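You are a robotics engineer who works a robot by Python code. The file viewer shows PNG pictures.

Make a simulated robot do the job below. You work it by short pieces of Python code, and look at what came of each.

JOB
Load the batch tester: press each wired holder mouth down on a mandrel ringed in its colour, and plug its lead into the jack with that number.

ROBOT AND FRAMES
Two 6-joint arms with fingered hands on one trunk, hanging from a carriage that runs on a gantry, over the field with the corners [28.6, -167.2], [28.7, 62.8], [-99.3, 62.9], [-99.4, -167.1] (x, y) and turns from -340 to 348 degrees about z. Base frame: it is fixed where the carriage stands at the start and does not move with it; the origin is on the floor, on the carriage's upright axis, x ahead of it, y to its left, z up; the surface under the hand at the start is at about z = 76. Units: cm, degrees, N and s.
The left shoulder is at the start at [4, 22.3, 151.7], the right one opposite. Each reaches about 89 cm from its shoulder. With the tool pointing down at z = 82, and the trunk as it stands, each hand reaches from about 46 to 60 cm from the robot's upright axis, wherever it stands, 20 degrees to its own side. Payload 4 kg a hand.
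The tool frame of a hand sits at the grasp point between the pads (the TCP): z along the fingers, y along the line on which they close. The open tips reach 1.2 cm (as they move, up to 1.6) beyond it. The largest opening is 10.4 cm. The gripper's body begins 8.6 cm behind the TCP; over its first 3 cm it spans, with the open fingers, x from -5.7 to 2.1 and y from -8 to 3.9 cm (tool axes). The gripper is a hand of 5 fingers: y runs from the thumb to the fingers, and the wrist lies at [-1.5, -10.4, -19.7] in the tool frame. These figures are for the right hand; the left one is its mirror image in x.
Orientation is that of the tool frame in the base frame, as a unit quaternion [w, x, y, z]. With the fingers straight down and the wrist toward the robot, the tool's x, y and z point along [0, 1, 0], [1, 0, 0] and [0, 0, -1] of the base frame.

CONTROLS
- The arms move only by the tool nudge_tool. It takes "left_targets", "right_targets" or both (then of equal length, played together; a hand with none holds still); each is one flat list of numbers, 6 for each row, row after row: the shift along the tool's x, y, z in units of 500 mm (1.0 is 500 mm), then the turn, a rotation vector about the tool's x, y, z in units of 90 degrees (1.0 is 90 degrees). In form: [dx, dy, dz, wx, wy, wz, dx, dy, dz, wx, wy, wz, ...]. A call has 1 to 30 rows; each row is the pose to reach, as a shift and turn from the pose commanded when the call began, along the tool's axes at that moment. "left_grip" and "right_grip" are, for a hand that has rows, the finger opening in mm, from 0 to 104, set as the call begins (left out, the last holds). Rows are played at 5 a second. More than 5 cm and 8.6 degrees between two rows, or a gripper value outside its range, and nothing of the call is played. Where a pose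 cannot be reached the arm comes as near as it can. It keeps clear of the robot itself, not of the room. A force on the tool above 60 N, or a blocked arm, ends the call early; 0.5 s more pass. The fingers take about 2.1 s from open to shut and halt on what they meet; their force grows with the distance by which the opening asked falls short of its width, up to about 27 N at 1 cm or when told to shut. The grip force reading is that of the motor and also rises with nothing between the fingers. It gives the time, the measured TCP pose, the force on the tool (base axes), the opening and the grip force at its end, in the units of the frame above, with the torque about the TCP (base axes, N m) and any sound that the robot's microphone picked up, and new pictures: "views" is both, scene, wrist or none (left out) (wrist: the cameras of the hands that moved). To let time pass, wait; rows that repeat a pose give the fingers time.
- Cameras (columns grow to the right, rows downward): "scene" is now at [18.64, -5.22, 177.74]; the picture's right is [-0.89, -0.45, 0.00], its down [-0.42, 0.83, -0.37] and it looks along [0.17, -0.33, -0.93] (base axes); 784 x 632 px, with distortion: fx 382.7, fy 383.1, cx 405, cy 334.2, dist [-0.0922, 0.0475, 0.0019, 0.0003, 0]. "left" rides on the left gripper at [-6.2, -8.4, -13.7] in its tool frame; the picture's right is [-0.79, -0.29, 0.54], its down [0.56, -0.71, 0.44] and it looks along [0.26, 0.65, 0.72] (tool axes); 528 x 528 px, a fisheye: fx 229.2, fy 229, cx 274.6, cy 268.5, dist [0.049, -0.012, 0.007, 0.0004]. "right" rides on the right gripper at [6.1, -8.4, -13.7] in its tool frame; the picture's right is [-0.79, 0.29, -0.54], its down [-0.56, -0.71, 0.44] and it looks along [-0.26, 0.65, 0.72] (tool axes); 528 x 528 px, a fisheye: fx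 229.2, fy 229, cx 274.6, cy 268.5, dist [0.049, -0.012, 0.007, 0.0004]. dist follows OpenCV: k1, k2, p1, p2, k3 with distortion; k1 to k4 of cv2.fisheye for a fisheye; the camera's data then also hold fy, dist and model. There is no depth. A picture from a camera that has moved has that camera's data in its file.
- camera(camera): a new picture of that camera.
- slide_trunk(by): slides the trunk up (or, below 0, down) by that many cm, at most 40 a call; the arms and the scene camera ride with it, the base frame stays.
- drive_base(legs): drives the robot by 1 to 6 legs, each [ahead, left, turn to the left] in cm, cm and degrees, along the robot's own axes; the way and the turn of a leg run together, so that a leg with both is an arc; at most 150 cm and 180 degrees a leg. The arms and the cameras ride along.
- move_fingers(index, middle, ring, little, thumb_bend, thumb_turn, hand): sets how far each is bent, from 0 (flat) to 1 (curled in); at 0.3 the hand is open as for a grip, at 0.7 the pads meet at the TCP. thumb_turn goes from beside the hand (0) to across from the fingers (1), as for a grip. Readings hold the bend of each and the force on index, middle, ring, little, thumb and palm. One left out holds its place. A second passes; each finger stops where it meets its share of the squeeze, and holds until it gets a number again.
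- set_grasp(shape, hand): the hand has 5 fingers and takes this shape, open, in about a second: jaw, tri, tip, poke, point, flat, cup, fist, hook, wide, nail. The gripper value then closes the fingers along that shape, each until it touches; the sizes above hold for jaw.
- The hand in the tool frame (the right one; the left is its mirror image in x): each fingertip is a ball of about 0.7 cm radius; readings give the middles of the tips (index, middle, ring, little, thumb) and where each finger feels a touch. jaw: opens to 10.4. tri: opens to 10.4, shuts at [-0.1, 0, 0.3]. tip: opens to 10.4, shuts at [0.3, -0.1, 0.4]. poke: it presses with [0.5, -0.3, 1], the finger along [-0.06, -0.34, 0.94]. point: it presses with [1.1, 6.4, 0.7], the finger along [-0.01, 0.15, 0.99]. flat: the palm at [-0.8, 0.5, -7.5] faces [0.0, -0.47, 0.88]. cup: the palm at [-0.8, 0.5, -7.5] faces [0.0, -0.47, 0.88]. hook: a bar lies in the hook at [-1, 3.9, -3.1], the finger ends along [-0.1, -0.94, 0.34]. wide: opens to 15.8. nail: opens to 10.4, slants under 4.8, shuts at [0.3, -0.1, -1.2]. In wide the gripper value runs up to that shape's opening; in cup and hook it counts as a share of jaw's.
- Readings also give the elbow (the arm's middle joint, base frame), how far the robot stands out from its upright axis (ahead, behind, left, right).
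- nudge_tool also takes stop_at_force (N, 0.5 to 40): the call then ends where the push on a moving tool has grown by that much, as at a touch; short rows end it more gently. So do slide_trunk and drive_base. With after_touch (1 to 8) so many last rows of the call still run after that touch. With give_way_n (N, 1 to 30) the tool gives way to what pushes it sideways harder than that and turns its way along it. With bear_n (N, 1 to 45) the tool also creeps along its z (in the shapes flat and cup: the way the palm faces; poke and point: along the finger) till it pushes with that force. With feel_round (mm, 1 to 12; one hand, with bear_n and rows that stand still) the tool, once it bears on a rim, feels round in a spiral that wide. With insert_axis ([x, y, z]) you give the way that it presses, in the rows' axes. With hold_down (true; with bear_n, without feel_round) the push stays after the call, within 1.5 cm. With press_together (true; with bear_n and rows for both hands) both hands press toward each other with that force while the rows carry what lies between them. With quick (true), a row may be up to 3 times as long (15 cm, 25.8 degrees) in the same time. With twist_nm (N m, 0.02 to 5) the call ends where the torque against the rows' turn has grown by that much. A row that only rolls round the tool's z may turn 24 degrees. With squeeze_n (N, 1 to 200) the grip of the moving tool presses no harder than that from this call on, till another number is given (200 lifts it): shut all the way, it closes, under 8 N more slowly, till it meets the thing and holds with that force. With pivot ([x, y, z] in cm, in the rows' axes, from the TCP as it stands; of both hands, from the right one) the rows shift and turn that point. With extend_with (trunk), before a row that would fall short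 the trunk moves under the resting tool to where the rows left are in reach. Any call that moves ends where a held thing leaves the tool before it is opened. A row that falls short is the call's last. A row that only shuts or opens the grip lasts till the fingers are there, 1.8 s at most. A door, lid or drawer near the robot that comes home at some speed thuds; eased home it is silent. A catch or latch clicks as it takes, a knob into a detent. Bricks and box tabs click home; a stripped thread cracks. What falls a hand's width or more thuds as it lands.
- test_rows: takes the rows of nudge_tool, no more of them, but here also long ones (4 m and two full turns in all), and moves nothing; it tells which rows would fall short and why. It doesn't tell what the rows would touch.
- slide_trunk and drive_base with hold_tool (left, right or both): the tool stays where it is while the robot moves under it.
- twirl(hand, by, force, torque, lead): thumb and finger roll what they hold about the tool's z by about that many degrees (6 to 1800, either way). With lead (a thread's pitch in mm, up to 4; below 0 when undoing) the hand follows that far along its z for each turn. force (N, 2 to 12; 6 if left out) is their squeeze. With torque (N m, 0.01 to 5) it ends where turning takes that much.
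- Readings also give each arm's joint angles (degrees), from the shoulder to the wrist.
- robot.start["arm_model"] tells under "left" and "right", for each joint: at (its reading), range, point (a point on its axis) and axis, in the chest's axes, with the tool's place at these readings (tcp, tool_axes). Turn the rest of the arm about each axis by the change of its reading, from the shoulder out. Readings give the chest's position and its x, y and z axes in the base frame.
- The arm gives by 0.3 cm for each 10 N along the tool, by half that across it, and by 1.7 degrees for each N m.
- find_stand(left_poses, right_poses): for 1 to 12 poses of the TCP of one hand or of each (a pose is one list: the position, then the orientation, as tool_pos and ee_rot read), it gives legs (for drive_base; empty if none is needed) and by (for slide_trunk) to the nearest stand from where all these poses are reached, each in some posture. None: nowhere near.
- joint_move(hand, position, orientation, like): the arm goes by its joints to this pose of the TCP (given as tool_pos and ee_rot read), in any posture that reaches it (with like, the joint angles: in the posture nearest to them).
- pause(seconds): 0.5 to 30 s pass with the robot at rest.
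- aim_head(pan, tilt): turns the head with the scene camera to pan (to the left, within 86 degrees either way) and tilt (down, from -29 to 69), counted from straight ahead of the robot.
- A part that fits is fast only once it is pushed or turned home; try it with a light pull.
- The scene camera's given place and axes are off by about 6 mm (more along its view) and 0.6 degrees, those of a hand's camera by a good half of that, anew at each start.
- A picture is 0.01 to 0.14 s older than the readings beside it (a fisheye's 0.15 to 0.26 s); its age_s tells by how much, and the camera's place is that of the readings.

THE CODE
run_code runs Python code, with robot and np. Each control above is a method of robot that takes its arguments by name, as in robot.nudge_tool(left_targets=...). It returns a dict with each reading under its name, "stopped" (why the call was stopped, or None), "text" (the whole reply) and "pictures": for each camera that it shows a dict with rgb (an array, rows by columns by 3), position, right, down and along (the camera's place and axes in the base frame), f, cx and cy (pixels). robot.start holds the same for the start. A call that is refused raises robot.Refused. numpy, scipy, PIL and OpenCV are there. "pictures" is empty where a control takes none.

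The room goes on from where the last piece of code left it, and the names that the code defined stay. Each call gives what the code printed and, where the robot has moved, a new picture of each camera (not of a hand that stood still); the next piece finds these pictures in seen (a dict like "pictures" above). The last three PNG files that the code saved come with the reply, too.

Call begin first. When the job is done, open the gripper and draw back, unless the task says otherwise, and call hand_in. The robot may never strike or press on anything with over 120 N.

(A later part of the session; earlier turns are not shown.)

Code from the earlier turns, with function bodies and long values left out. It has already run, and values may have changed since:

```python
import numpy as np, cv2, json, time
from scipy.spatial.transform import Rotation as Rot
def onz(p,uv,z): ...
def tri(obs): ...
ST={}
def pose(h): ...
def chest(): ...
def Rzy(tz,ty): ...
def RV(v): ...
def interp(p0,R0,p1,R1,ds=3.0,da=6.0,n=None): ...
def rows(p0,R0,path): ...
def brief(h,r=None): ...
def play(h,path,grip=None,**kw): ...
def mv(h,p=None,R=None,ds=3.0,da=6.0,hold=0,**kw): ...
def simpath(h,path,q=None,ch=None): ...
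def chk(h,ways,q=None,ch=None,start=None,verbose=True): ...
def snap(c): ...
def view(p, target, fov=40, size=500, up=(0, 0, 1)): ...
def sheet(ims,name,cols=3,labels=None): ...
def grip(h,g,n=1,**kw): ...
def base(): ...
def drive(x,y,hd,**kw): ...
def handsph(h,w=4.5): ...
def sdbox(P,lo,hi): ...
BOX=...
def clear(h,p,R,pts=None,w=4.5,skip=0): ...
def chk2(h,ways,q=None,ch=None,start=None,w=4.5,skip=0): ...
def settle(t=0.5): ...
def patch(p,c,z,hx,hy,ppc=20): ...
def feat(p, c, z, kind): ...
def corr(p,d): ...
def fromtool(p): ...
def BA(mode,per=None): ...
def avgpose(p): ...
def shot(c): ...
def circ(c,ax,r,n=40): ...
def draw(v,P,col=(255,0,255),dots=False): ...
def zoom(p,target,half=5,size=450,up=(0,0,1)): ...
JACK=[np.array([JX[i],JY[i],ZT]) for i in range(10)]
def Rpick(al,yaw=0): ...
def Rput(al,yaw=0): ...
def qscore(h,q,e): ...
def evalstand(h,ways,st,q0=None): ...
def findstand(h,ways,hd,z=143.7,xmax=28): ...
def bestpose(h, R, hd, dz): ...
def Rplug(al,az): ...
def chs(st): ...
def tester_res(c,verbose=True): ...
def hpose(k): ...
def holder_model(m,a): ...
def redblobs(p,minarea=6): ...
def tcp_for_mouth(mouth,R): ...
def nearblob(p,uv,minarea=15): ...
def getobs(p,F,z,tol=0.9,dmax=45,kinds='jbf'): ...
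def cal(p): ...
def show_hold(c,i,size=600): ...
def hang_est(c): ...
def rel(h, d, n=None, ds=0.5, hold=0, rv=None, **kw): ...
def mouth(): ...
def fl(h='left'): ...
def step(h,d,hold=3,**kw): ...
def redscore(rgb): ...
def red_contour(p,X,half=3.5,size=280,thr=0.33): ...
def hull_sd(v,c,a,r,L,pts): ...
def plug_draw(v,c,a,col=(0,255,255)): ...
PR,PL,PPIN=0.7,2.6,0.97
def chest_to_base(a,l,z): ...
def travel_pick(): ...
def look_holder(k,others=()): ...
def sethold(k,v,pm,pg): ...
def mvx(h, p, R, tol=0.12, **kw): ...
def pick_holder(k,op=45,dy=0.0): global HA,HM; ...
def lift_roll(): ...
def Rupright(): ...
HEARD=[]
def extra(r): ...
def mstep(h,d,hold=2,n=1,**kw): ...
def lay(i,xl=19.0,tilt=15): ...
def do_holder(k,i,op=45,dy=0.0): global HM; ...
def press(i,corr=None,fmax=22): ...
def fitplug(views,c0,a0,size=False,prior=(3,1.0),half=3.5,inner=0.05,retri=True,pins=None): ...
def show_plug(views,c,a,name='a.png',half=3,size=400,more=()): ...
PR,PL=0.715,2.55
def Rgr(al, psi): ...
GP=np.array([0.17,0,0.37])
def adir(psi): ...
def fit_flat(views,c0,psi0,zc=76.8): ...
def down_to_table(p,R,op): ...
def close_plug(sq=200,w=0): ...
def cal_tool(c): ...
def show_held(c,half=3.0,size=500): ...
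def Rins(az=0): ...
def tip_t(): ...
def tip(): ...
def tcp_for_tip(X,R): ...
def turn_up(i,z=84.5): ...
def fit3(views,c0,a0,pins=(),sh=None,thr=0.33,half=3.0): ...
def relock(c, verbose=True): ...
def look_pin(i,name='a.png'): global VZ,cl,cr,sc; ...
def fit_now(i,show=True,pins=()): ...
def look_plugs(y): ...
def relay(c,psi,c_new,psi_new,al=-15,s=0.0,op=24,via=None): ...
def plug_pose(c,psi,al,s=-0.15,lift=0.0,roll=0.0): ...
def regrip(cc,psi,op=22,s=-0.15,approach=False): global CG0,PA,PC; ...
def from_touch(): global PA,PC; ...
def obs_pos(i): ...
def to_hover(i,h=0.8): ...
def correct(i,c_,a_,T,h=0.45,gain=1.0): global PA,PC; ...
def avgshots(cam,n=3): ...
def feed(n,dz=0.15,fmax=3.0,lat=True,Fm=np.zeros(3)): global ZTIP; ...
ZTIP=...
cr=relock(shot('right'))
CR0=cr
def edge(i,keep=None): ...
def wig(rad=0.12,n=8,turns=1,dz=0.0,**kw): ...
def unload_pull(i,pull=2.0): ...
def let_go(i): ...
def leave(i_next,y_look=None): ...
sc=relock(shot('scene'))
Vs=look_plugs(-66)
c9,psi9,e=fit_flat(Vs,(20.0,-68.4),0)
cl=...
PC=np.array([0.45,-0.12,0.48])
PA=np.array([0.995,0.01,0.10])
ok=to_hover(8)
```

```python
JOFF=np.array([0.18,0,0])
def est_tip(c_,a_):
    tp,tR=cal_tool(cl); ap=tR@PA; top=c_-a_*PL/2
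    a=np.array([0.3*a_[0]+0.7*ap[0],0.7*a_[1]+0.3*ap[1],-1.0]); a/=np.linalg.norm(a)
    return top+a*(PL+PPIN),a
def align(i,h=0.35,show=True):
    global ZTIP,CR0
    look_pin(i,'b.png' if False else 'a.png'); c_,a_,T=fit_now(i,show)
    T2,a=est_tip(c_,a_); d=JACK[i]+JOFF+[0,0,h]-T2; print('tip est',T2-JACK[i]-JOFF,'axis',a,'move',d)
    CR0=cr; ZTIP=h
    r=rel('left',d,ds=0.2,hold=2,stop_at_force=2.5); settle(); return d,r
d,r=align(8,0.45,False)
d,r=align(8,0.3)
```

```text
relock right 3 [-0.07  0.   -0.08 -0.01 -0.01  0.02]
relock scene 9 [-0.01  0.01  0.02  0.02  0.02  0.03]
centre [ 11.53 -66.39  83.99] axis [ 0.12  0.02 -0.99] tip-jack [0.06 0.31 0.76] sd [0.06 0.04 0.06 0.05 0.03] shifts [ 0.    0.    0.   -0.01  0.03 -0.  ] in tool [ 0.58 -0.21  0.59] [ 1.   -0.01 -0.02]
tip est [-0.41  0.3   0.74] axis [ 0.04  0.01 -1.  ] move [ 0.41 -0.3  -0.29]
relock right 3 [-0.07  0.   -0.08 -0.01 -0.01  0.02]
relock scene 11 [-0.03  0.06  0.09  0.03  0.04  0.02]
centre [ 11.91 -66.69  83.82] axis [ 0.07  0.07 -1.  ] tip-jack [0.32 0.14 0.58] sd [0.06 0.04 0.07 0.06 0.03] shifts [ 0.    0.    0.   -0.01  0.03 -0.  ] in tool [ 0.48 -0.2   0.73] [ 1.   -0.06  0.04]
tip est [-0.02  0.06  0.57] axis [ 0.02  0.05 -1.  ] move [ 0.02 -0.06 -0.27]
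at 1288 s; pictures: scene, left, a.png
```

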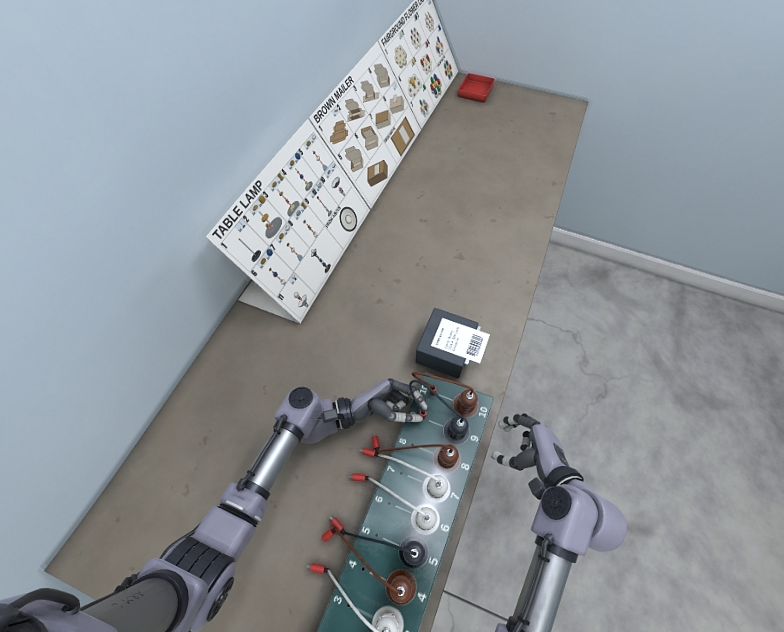

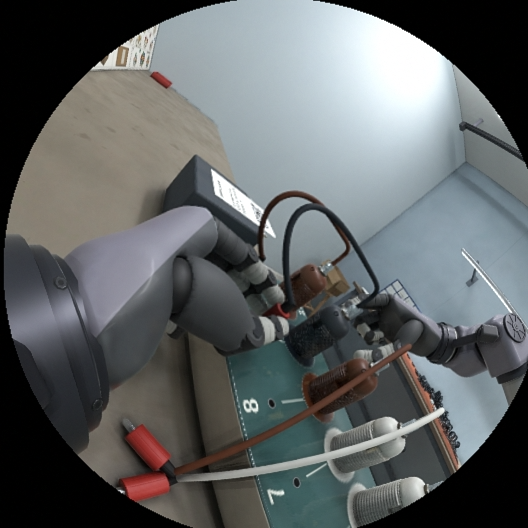

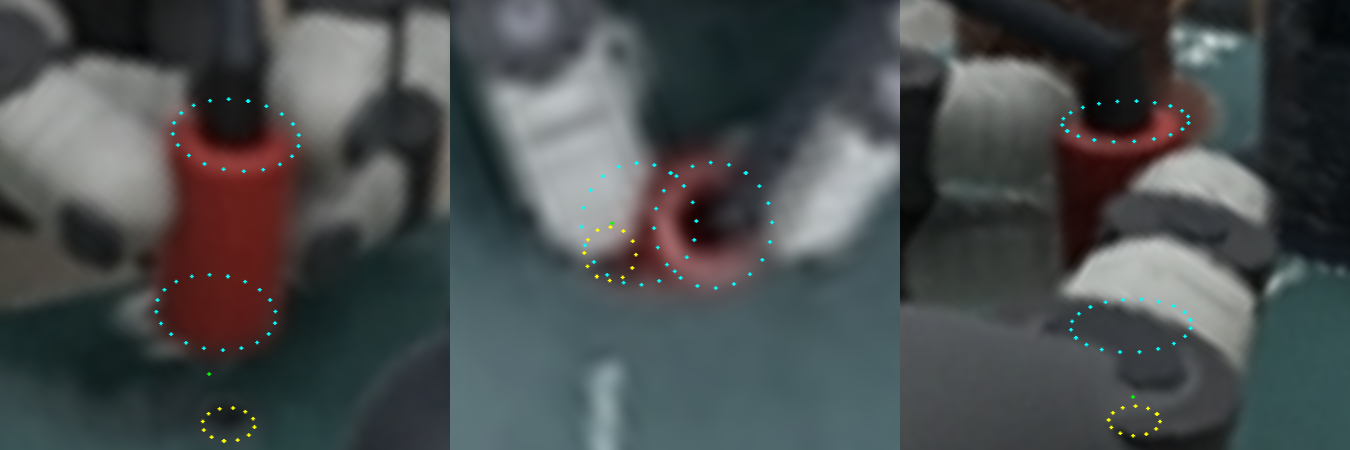

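```python
def turn_tip(rv,d=(0,0,0),**kw):
    p,R=pose('left'); T=R@tip_t(); dd=T-RV(rv)@T+np.array(d,float)
    return rel('left',dd,rv=rv,ds=0.2,hold=2,**kw)
r=turn_tip([-4.0,0,0],[0,-0.05,0],stop_at_force=3); settle()
K=[]; print(edge(8,K))
Fm,r=feed(7,dz=0.12,fmax=2.5)
print(edge(8,K))
for v in K: draw(v,circ(JACK[8],[0,0,1],0.32,12),(255,255,0),True)
sheet(K,'b.png',2)
```

```text
(np.int64(333), (np.int64(234), np.int64(368)), (np.int64(229), np.int64(364)))
cmd 0.18 tcp z 83.99 F [-0.12  0.33 -0.41] T [-0.03, -0.02, -0.02] ff [6.8, 5.5, 0.1, 0.0, 12.2] tz [0.47, 0.64, 0.45]
cmd 0.06 tcp z 83.83 F [0.01 0.2  0.08] T [0.03, 0.0, -0.04] ff [6.7, 5.6, 0.1, 0.1, 12.2] tz [0.51, 0.56, 0.42]
cmd -0.06 tcp z 83.64 F [0.03 0.05 0.78] T [0.03, 0.01, 0.06] ff [6.9, 4.4, 0.1, 0.0, 11.4] tz [0.54, 0.63, 0.37]
cmd -0.18 tcp z 83.64 F [0.33 0.2  2.73] T [-0.02, 0.01, -0.02] ff [7.2, 4.1, 0.0, 0.0, 11.6] tz [0.49, 0.62, 0.44]
(np.int64(379), (np.int64(219), np.int64(369)), (np.int64(225), np.int64(363)))
at 1294 s; pictures: scene, left, b.png
```

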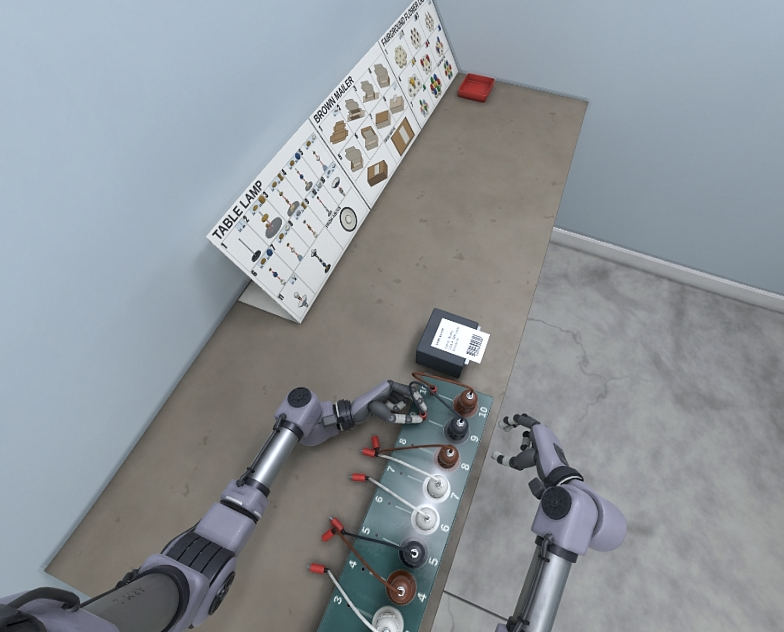

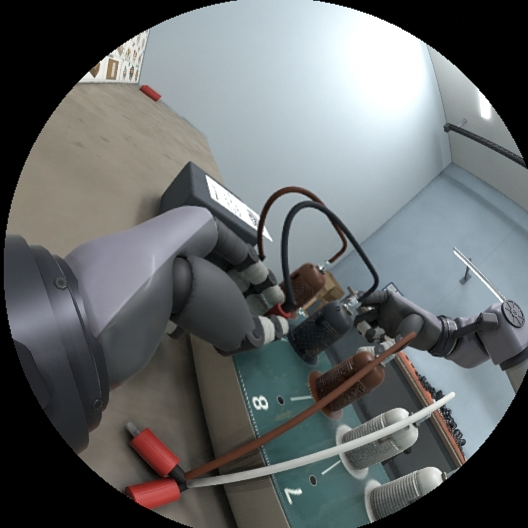

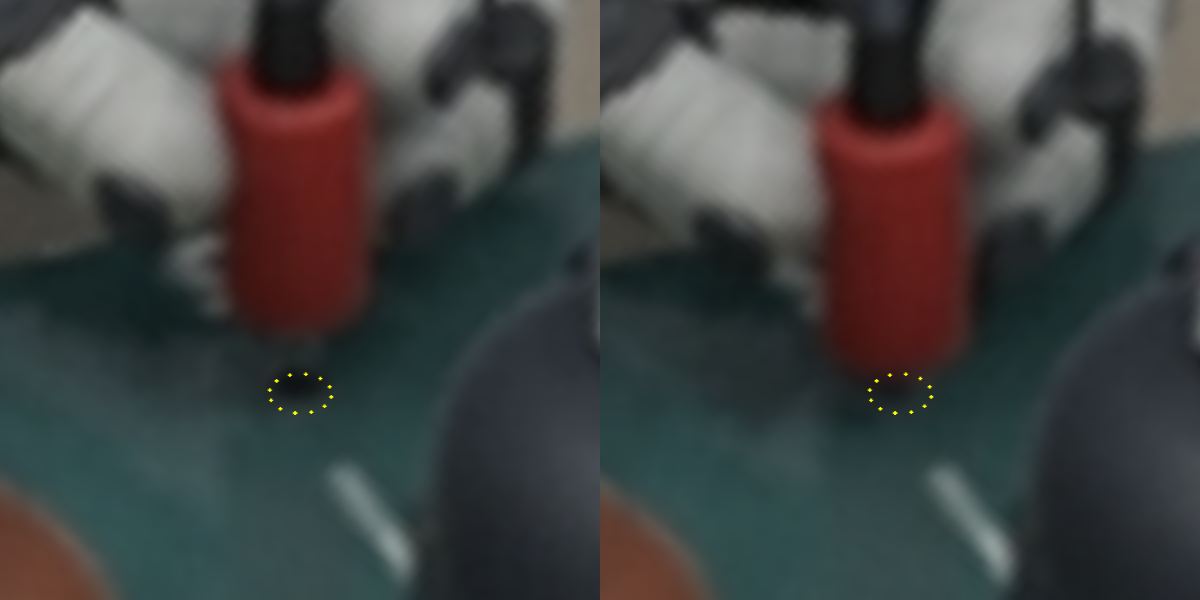

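```python
look_pin(8,'b.png'); c_,a_,T=fit_now(8); print(pose('left')[0],cal_tool(cl)[0])
for d in ([0.15,0,0],[-0.15,0,0],[-0.15,0,0],[0.15,0,0]):
    Fm,r=mstep('left',d,hold=4); print(d,pose('left')[0],Fm,edge(8))
```

```text
relock right 3 [-0.07  0.   -0.07 -0.01 -0.01  0.02]
relock scene 10 [-0.01  0.03  0.04  0.02  0.02  0.02]
centre [ 11.83 -66.64  83.04] axis [ 0.07 -0.05 -1.  ] tip-jack [ 0.26 -0.09 -0.19] sd [0.06 0.04 0.06 0.05 0.03] shifts [ 0.    0.    0.   -0.02  0.02 -0.02] in tool [ 0.49 -0.15  0.81] [ 1.   -0.01  0.02]
[ 12.65 -66.77  83.64] [ 12.59 -66.76  83.61]
[0.15, 0, 0] [ 12.7  -66.86  83.52] [-0.11  0.52  0.57] (np.int64(373), (np.int64(220), np.int64(369)), (np.int64(227), np.int64(364)))
[-0.15, 0, 0] [ 12.54 -66.8   83.53] [0.89 0.12 2.49] (np.int64(380), (np.int64(220), np.int64(368)), (np.int64(224), np.int64(364)))
[-0.15, 0, 0] [ 12.47 -66.79  83.52] [ 1.89 -0.23  1.71] (np.int64(384), (np.int64(225), np.int64(374)), (np.int64(230), np.int64(367)))
[0.15, 0, 0] [ 12.43 -66.82  83.5 ] [1.02 0.15 0.24] (np.int64(382), (np.int64(221), np.int64(371)), (np.int64(227), np.int64(365)))
at 1299 s; pictures: scene, b.png, a.png
```

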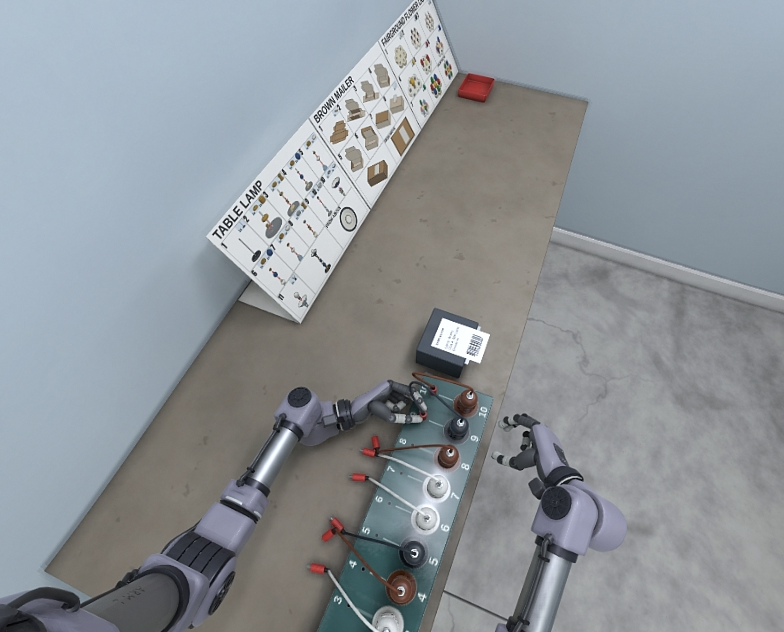

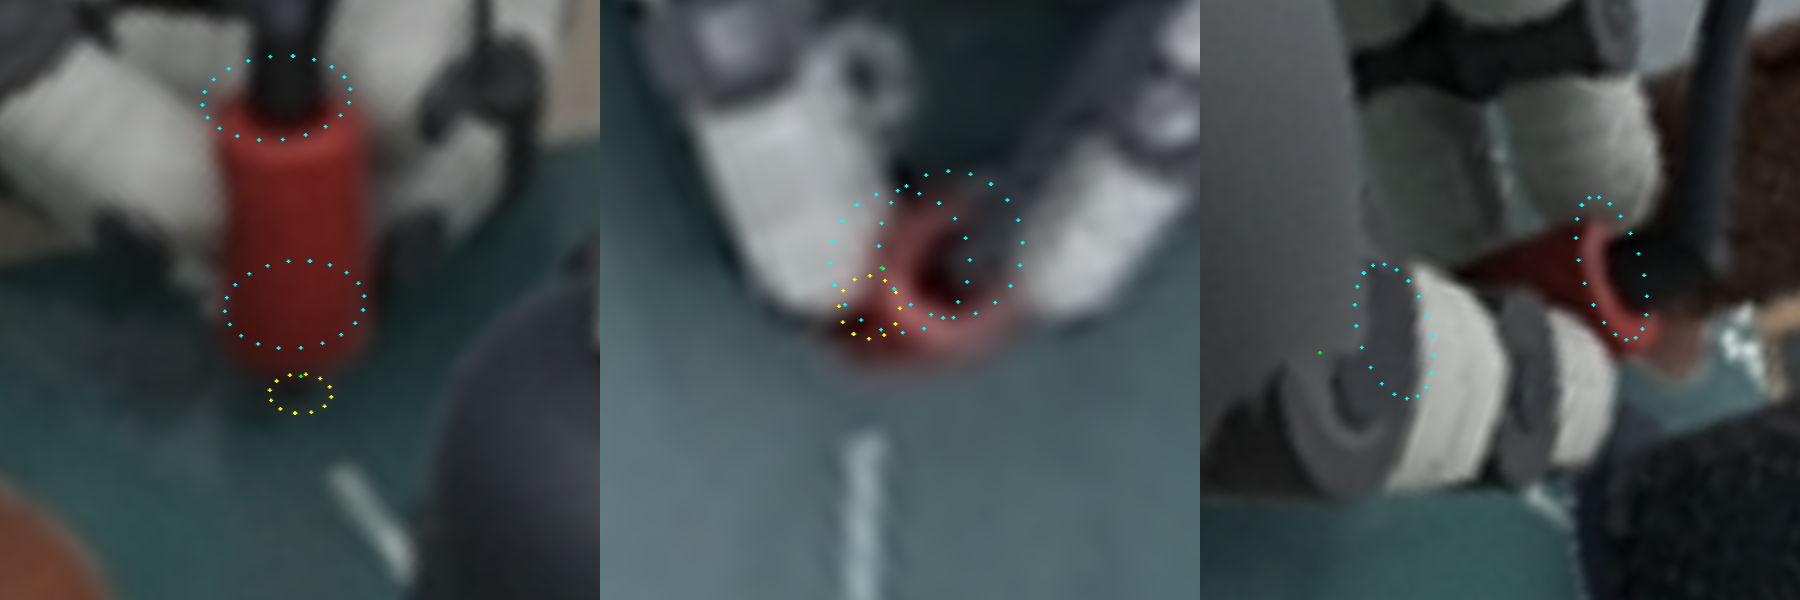

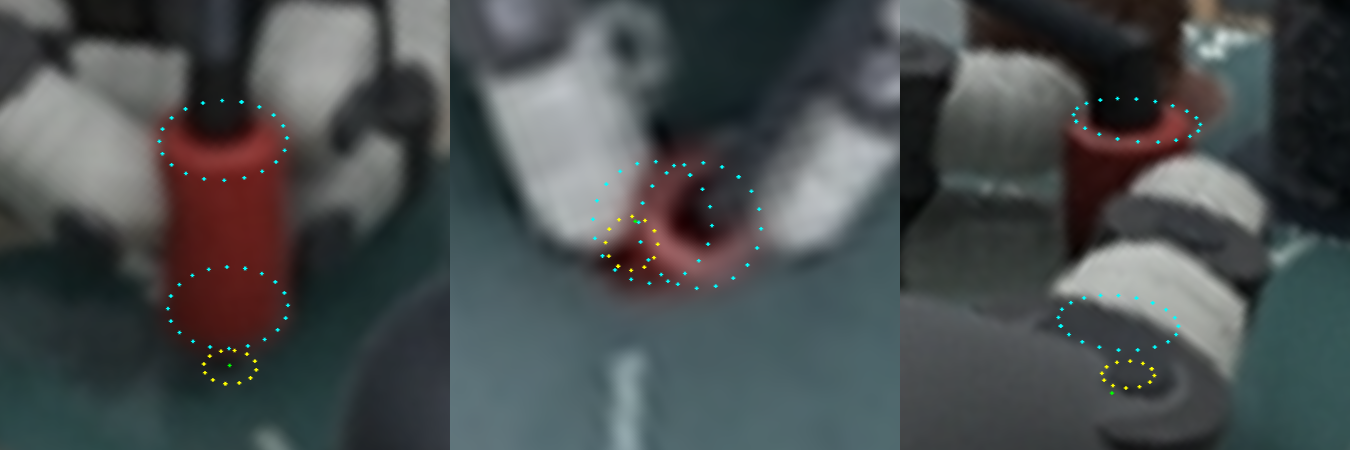

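```python
def press_in(i,n=6,fmax=9,rad=0.13,dz=0.12,Fm=None,stop_snap=True):
    n0=len(HEARD); K=[]
    Fm=np.array(ST['left_mean force']) if Fm is None else Fm
    for k in range(n):
        l=np.clip(Fm[:2]*0.06,-0.1,0.1)*(np.abs(Fm[:2])>0.6)
        p0,R0=pose('left'); path=[]; d=dz if Fm[2]<fmax else 0.0
        for j in range(8):
            a=2*np.pi*j/8; path.append((p0+[l[0]+rad*np.cos(a),l[1]+rad*np.sin(a),-d*(j+1)/8],R0))
        path+=[(p0+[l[0],l[1],-d],R0)]*4
        r=play('left',path); Tt=r.get('left_touch')
        if r['stopped']: break
        Fm=np.array(r['left_mean force']); e=edge(i,K)
        print(pose('left')[0],Fm,'ff',[ST['left_finger forces'][j] for j in(0,1,2,3,4)],'tz',[None if (Tt is None or Tt[j] is None) else Tt[j][2] for j in(0,1,4)],'edge',int(e[0]),'top',None if e[1] is None else int(np.mean(e[1])),'bot',None if e[2] is None else int(np.mean(e[2])))
        if stop_snap and len(HEARD)>n0: break
    if K: sheet(K[-3:],'b.png',3)
    return len(HEARD)>n0
press_in(8,5,fmax=5)
```

```text
[ 12.79 -66.92  83.56] [1.15 0.72 2.8 ] ff [6.6, 4.7, 0.0, 0.0, 11.9] tz [0.4, 0.55, 0.48] edge 381 top 295 bot 298
[ 12.75 -66.88  83.36] [1.27 1.07 4.01] ff [7.1, 4.0, 0.0, 0.0, 12.2] tz [0.44, 0.62, 0.56] edge 385 top 306 bot 301
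[ 12.7  -66.83  83.28] [1.11 0.59 5.27] ff [6.6, 4.0, 0.0, 0.1, 10.9] tz [0.4, 0.5, 0.37] edge 392 top 279 bot 291
[ 12.79 -66.82  83.35] [0.35 0.42 3.32] ff [6.3, 4.6, 0.1, 0.0, 11.0] tz [0.43, 0.68, 0.42] edge 389 top 288 bot 294
[ 12.93 -66.79  83.25] [0.94 0.7  5.78] ff [7.0, 3.7, 0.1, 0.1, 10.9] tz [0.42, 0.66, 0.52] edge 391 top 284 bot 292
at 1311 s; pictures: scene, left, b.png
```

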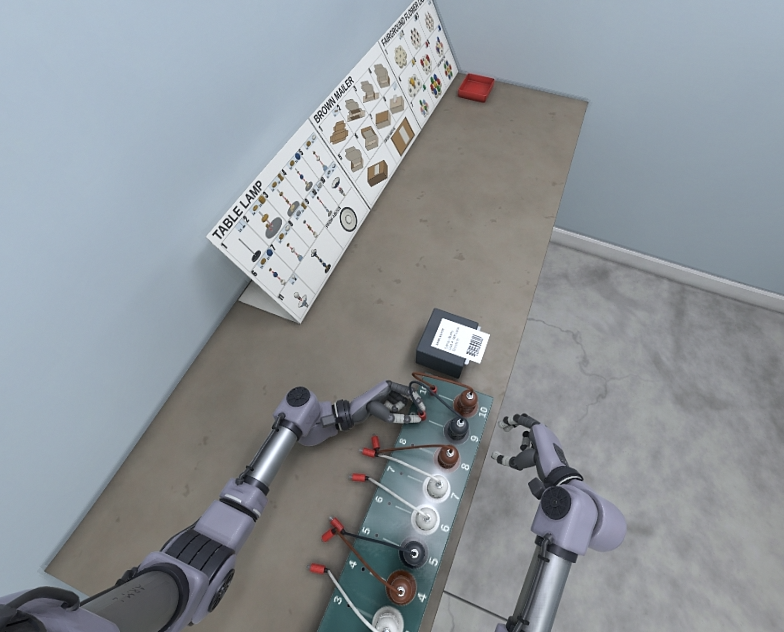

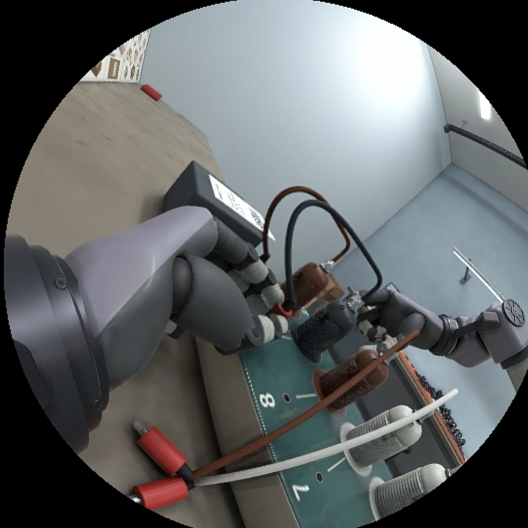

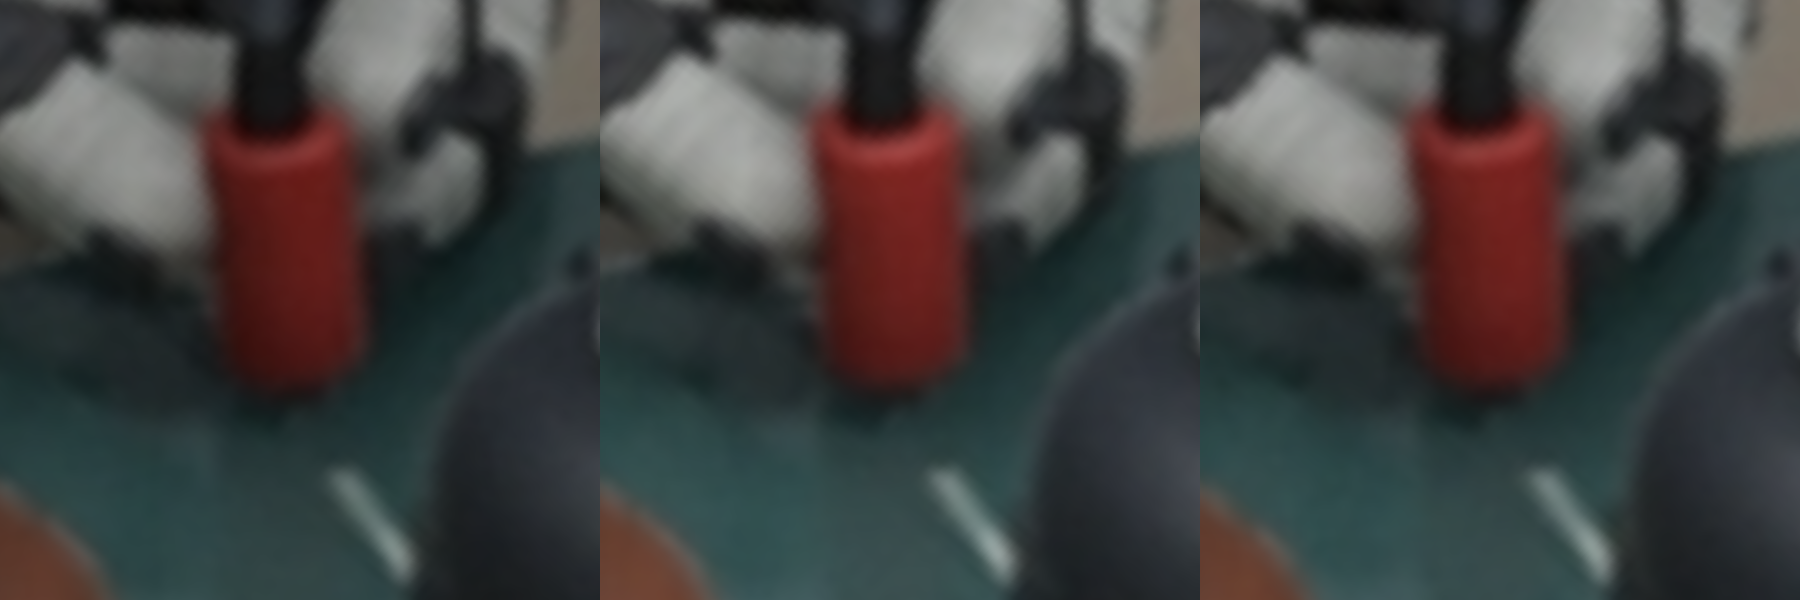

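```python
def unload(f=0.8):
    Fm=np.array(ST['left_mean force'])
    for k in range(6):
        if Fm[2]<f+0.7: break
        Fm,r=mstep('left',[0,0,np.clip(0.028*(Fm[2]-f),0.03,0.2)],hold=3)
    return Fm
def retake(i,z=83.25,sq=16):
    global CR0
    print('unloaded',unload(),edge(i))
    grip('left',13,4); r=grip('left',21,4); e=edge(i); print('free',e,r.get('left_touch'))
    R=Rplug(6,0); tp,tR=cal_tool(relock(shot('left'),False))
    tgt=np.array([JACK[i][0]+0.55,JACK[i][1]-0.08,z]); d=tgt-tp; rv=np.degrees(Rot.from_matrix(R@tR.T).as_rotvec()); print('retake move',d,rv)
    r=rel('left',d,rv=rv,ds=0.2,hold=2,stop_at_force=2.5)
    print(edge(i)); ok=close_plug(sq); Fm,r=mstep('left',[0,0,0],hold=3); print(Fm,edge(i))
    return ok
if retake(8): print(press_in(8,8,fmax=9))
```

```text
unloaded [-0.1   0.24  0.94] (np.int64(389), (np.int64(210), np.int64(358)), (np.int64(225), np.int64(362)))
free (np.int64(389), (np.int64(206), np.int64(373)), (np.int64(228), np.int64(364))) None
retake move [-0.63 -0.05 -0.07] [ 3.39 -0.38  0.13]
(np.int64(390), (np.int64(210), np.int64(379)), (np.int64(228), np.int64(364)))
closed w 1.2 touch [[-0.74, 0.69, 0.31], [1.02, 0.71, 0.36], None, None, [-0.06, -0.82, 0.29]] ff [7.8, 6.6, 0.0, 0.1, 14.2, 0.1] F [-0.31, -0.06, 0.23] tips [[-0.67, 1.17, 0.34], [1.04, 1.21, 0.31], [-0.02, -1.33, 0.17]]
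[0.09 0.02 0.21] (np.int64(388), (np.int64(227), np.int64(367)), (np.int64(232), np.int64(375)))
[ 12.21 -66.76  83.27] [ 0.94 -0.38  3.65] ff [7.6, 6.7, 0.1, 0.0, 14.2] tz [0.34, 0.42, 0.32] edge 391 top 305 bot 303
[ 12.24 -66.77  83.25] [0.17 0.1  4.43] ff [8.1, 7.1, 0.0, 0.0, 15.5] tz [0.36, 0.43, 0.31] edge 392 top 300 bot 303
[ 12.22 -66.7   83.16] [0.49 0.42 6.1 ] ff [8.2, 6.7, 0.1, 0.0, 15.6] tz [0.33, 0.38, 0.31] edge 394 top 299 bot 303
[ 12.19 -66.77  83.12] [0.46 1.45 8.94] ff [8.1, 5.8, 0.0, 0.0, 15.7] tz [0.3, 0.36, 0.25] edge 398 top 307 bot 305
[ 12.12 -66.8   82.96] [-0.64  1.24 10.68] ff [8.1, 5.4, 0.0, 0.0, 15.0] tz [0.25, 0.37, 0.36] edge 401 top 297 bot 301
[ 12.17 -66.74  82.78] [0.39 0.2  6.53] ff [7.8, 6.8, 0.1, 0.1, 14.5] tz [0.34, 0.35, 0.24] edge 415 top 293 bot 302
   > heard snap
[ 12.19 -66.63  82.69] [-0.35 -1.27  5.96] ff [8.1, 7.3, 0.1, 0.0, 13.7] tz [0.29, 0.38, 0.29] edge 422 top 284 bot 294
True
at 1339 s; pictures: scene, left, b.png
```

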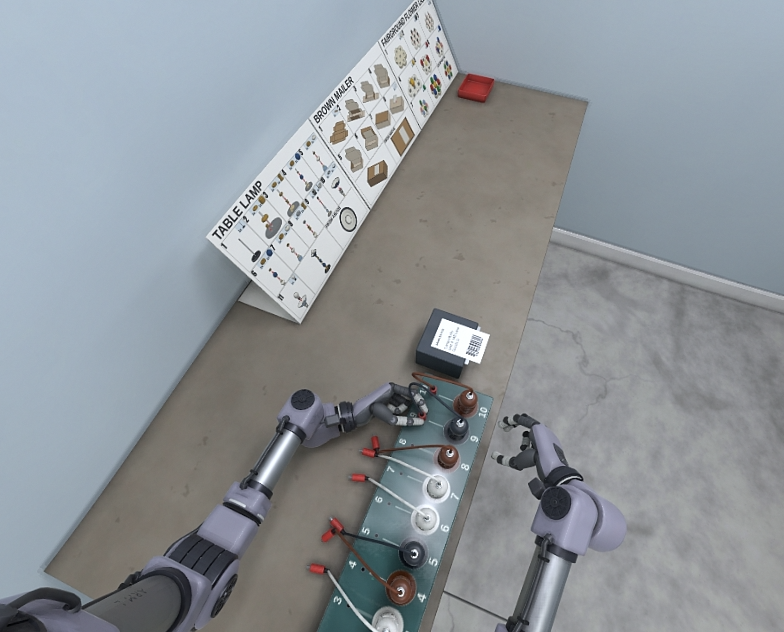

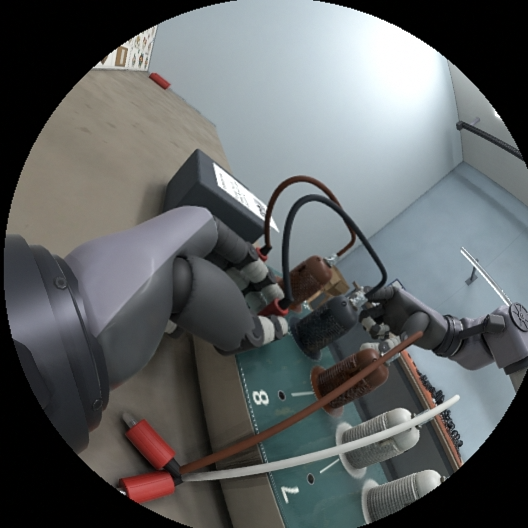

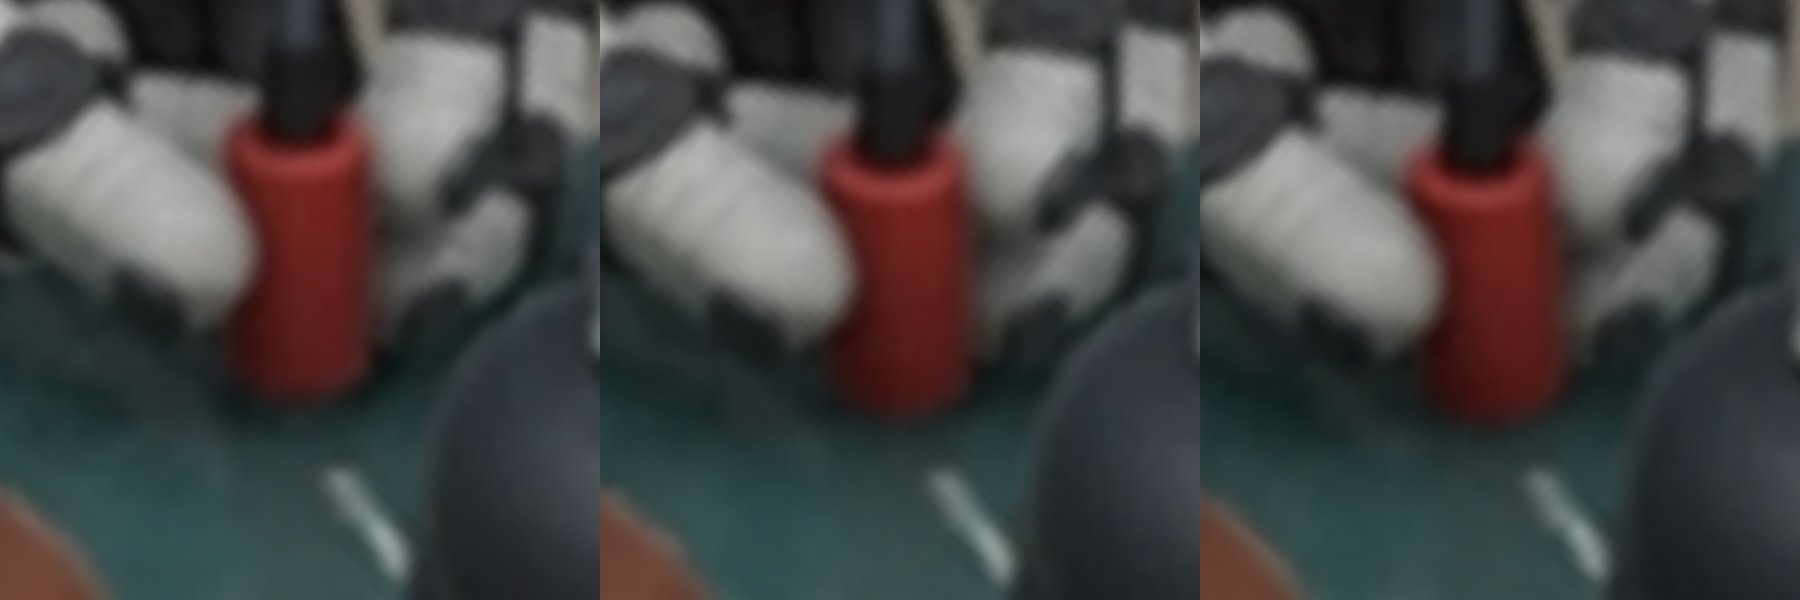

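```python
def finish(i):
    Fm=np.array(ST['left_mean force'])
    for k in range(3):
        if Fm[2]>9: break
        l=np.clip(Fm[:2]*0.05,-0.08,0.08)*(np.abs(Fm[:2])>0.6)
        Fm,r=mstep('left',[l[0],l[1],-0.09],hold=4); print('bottom',pose('left')[0],Fm,ST['left_finger forces'],edge(i)[0])
    unload_pull(i,1.5); let_go(i)
finish(8)
```

```text
bottom [ 12.17 -66.74  82.71] [ 0.67 -0.21  7.7 ] [8.3, 6.5, 0.0, 0.0, 14.0, 0.0] 422
bottom [ 12.2  -66.76  82.69] [-0.17 -0.28  7.8 ] [8.5, 6.2, 0.0, 0.0, 14.0, 0.0] 420
bottom [ 12.15 -66.78  82.55] [-0.22 -0.08  9.75] [7.9, 6.7, 0.1, 0.0, 14.1, 0.0] 422
   [ 12.14 -66.75  82.58] [-0.86  0.17  6.52]
   [ 12.14 -66.6   82.66] [ 0.33 -0.54  4.49]
   [ 12.13 -66.55  82.71] [ 0.05 -1.44  0.98]
   [ 12.14 -66.75  82.81] [-0.38 -0.14 -0.24]
   [ 12.15 -66.73  82.86] [ 0.04 -0.35 -0.28]
   [ 12.18 -66.73  82.9 ] [ 0.34 -1.2  -3.19]
  after pull (np.int64(420), (np.int64(245), np.int64(331)), (np.int64(235), np.int64(377))) [ 0.64 -0.76  0.01] (np.int64(418), (np.int64(236), np.int64(341)), (np.int64(235), np.int64(376)))
relock right 3 [-0.07 -0.02 -0.04  0.   -0.01  0.02]
relock scene 10 [-0.01  0.02  0.04  0.02  0.03  0.05]
relock left 3 [-0.04  0.04 -0.03 -0.02 -0.01  0.02]
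at 1357 s; pictures: scene, left, a.png
```

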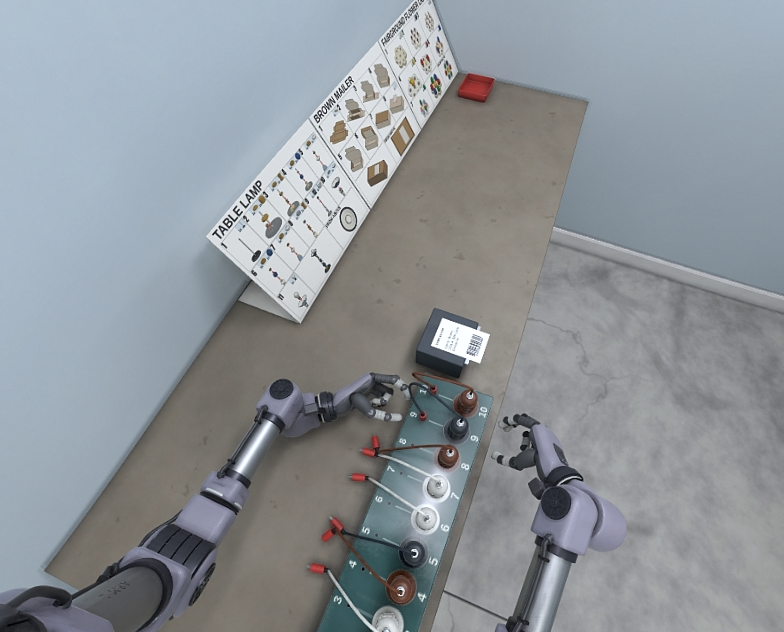

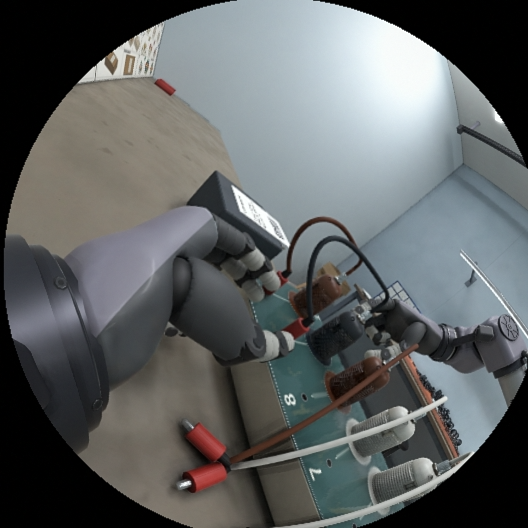

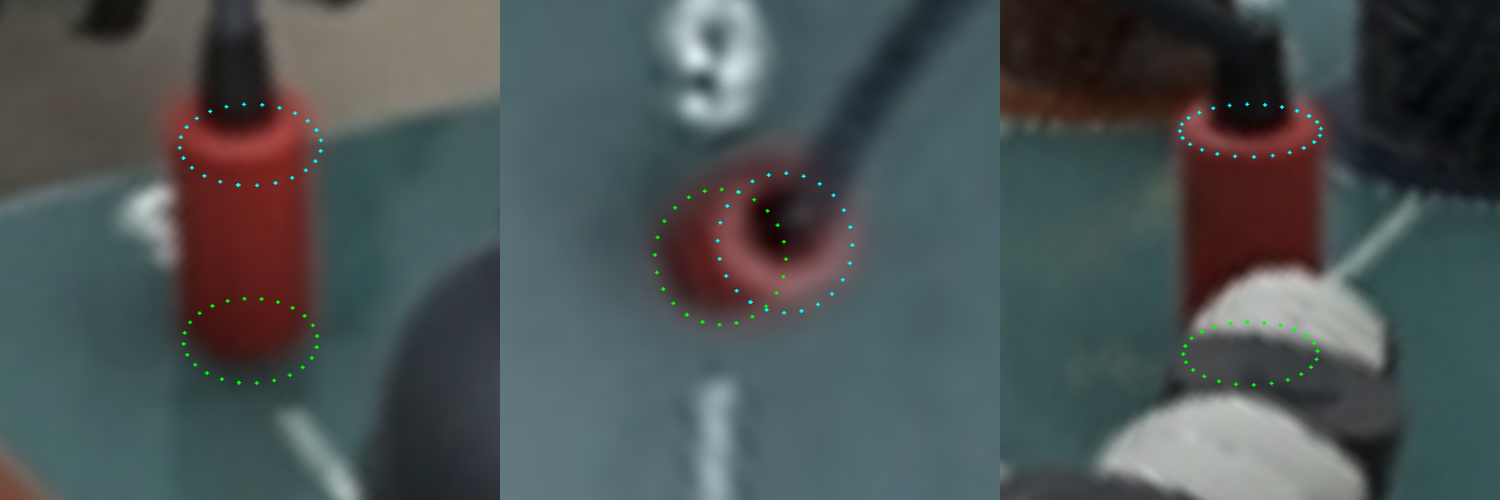

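```python
if ST['left_gripper_width']>3 and pose('left')[0][0]>16 and leave(7):
    Vs=look_plugs(-56)
    sheet([zoom(v,[18.5,-57,77],6,700) for v in Vs],'b.png',2)
```

```text
base [ -8.1 -16.5 -90. ]
at 1375 s; pictures: scene, right, left, b.png
```

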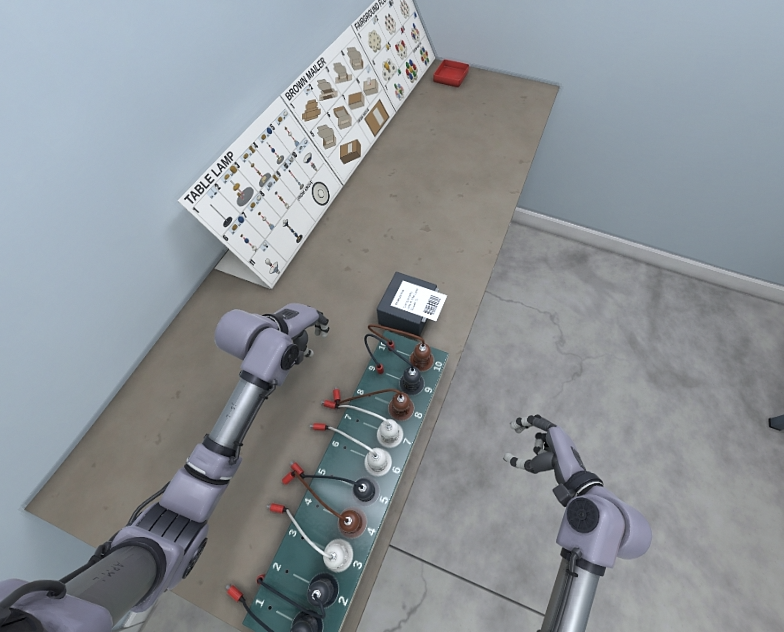

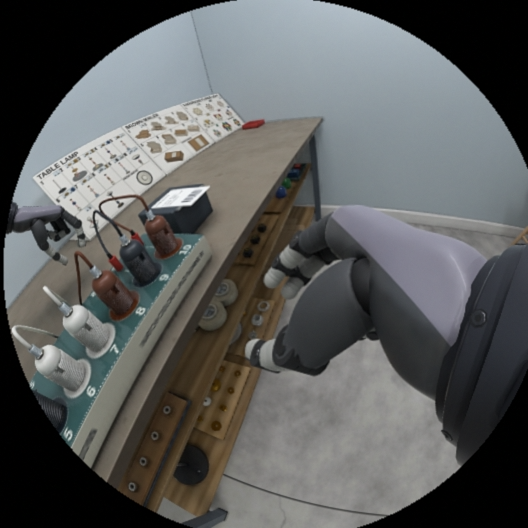

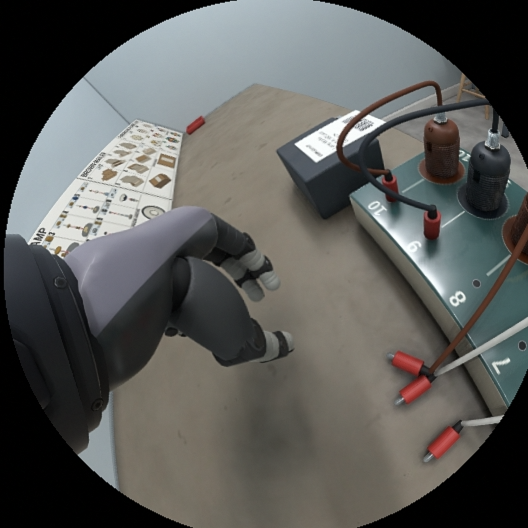

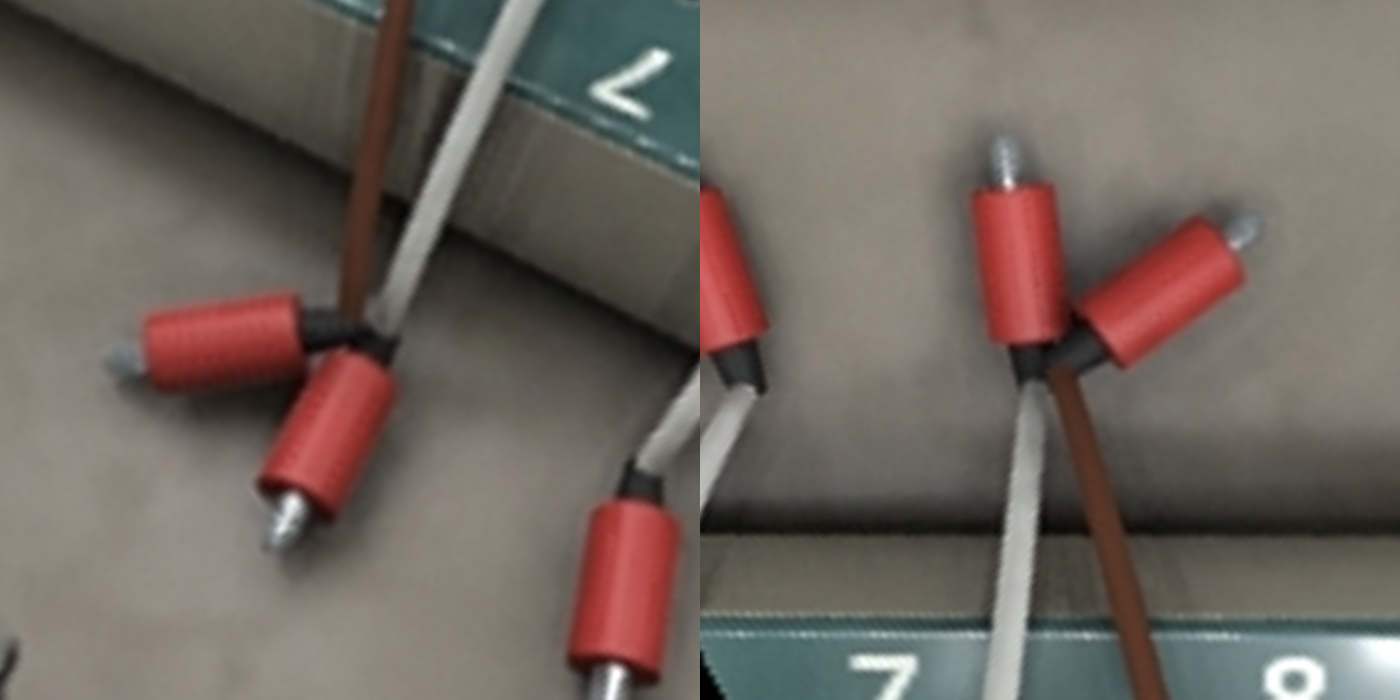

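```python
Z=[zoom(v,[18.5,-57,77],6,700) for v in Vs]
def ends(z,f,r_):
    F=onz(z,f,76.8)[0]; B=onz(z,r_,76.8)[0]; a=F-B; return (F+B)/2,np.degrees(np.arctan2(a[1],a[0])),np.linalg.norm(a)
print('8',ends(Z[1],(523,250),(402,336)),ends(Z[0],(150,352),(298,335)))
print('7',ends(Z[1],(315,187),(328,343)),ends(Z[0],(298,495),(362,378)))
c8,psi8,_=ends(Z[1],(523,250),(402,336)); c7,psi7,_=ends(Z[1],(315,187),(328,343))
print(GP)
for s in (0,0.3,0.6,0.9):
  for op in(1.8,2.2):
    n=adir(psi8+90); th=c8+s*adir(psi8)+n*(op/2+0.7+0.1)
    d=th-c7; along=d@adir(psi7); lat=d@adir(psi7+90)
    print(s,op,th,'along7 %.2f lat %.2f gap %.2f'%(along,lat,np.hypot(max(abs(along)-PL/2,0),max(abs(lat)-PR,0))-0.75))
```

```text
8 (array([ 19.46, -58.92,  76.8 ]), np.float64(-54.1807506833541), np.float64(2.5378088349322945)) (array([ 19.44, -58.98,  76.8 ]), np.float64(-50.79180518172632), np.float64(2.5753533325812072))
7 (array([ 19.93, -56.51,  76.8 ]), np.float64(4.581756880565497), np.float64(2.6851042290999407)) (array([ 19.96, -56.48,  76.8 ]), np.float64(5.590136857816336), np.float64(2.4023358573670284))
[0.17 0.   0.37]
0 1.8 [ 20.84 -57.93  76.8 ] along7 0.79 lat -1.49 gap 0.02
0 2.2 [ 21.   -57.81  76.8 ] along7 0.96 lat -1.38 gap -0.08
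0.3 1.8 [ 21.01 -58.17  76.8 ] along7 0.95 lat -1.74 gap 0.28
0.3 2.2 [ 21.18 -58.06  76.8 ] along7 1.12 lat -1.64 gap 0.18
0.6 1.8 [ 21.19 -58.42  76.8 ] along7 1.10 lat -2.00 gap 0.54
0.6 2.2 [ 21.35 -58.3   76.8 ] along7 1.27 lat -1.90 gap 0.43
0.9 1.8 [ 21.36 -58.66  76.8 ] along7 1.26 lat -2.26 gap 0.79
0.9 2.2 [ 21.53 -58.54  76.8 ] along7 1.43 lat -2.15 gap 0.70
at 1375 s; pictures: none, as the robot has not moved
```

```python
c8=np.array([19.45,-58.95,76.8]); psi8=-52
p,R=plug_pose(c8,psi8,-18,0.3)
chk2('left',[(p+[0,0,7],R),(p,R)])
print(BOX)
```

```text
left [ 19.61 -59.15  84.55] err 0.00 sig 9.1 rollmin 19 q [  6.  23.  97.  62. -88. -40.] clear tester 3.0
left [ 19.61 -59.15  77.55] err 0.00 sig 9.3 rollmin 19 q [  8.  19.  83.  59. -82. -51.] clear table 0.1
{'table': ([-3.5, -200, 0], [70, -12, 76]), 'tester': ([-0.7, -76.7, 76], [15.2, -14.6, 81]), 'printer': ([5, -94, 76], [18, -78.5, 87]), 'wall': ([69.5, -300, 0], [100, 300, 300]), 'sign': ([49, -200, 76], [70, -79.5, 108])}
at 1375 s; pictures: none, as the robot has not moved
```

```python
ok=relay(c8,psi8,(20.0,-61.3),-5,al=-18,s=0.3,op=20,via=plug_pose((19.6,-60.2),psi8,-18,0.3)[0]+[0,0,0.7]); print(ok)
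if ok:
    Vs=look_plugs(-59)
    c8,psi8,e=fit_flat(Vs,(20.0,-61.3),0); print(c8,psi8,e)
    show_plug(Vs,c8,adir(psi8),more=[zoom(v,[17,-59,78],10,400) for v in Vs])
```

```text
table touch dz -0.12 [-0.19  0.05  1.53] [None, [1.3, 1.44, 1.11], None, None, None]
closed w 0.81 touch [[-0.6, 0.62, 0.57], [1.02, 0.62, 0.46], None, None, [0.09, -0.69, 0.49]] ff [1.7, 3.7, 0.0, 0.1, 5.3, 0.0] F [-0.05, -0.03, 0.56] tips [[-0.51, 1.15, 0.44], [0.97, 1.07, 0.39], [0.01, -1.28, 0.37]]
True
[ 20.31 -60.94  76.8 ] 0.07212617293103128 0.03290460040761368
at 1400 s; pictures: scene, left, a.png
```

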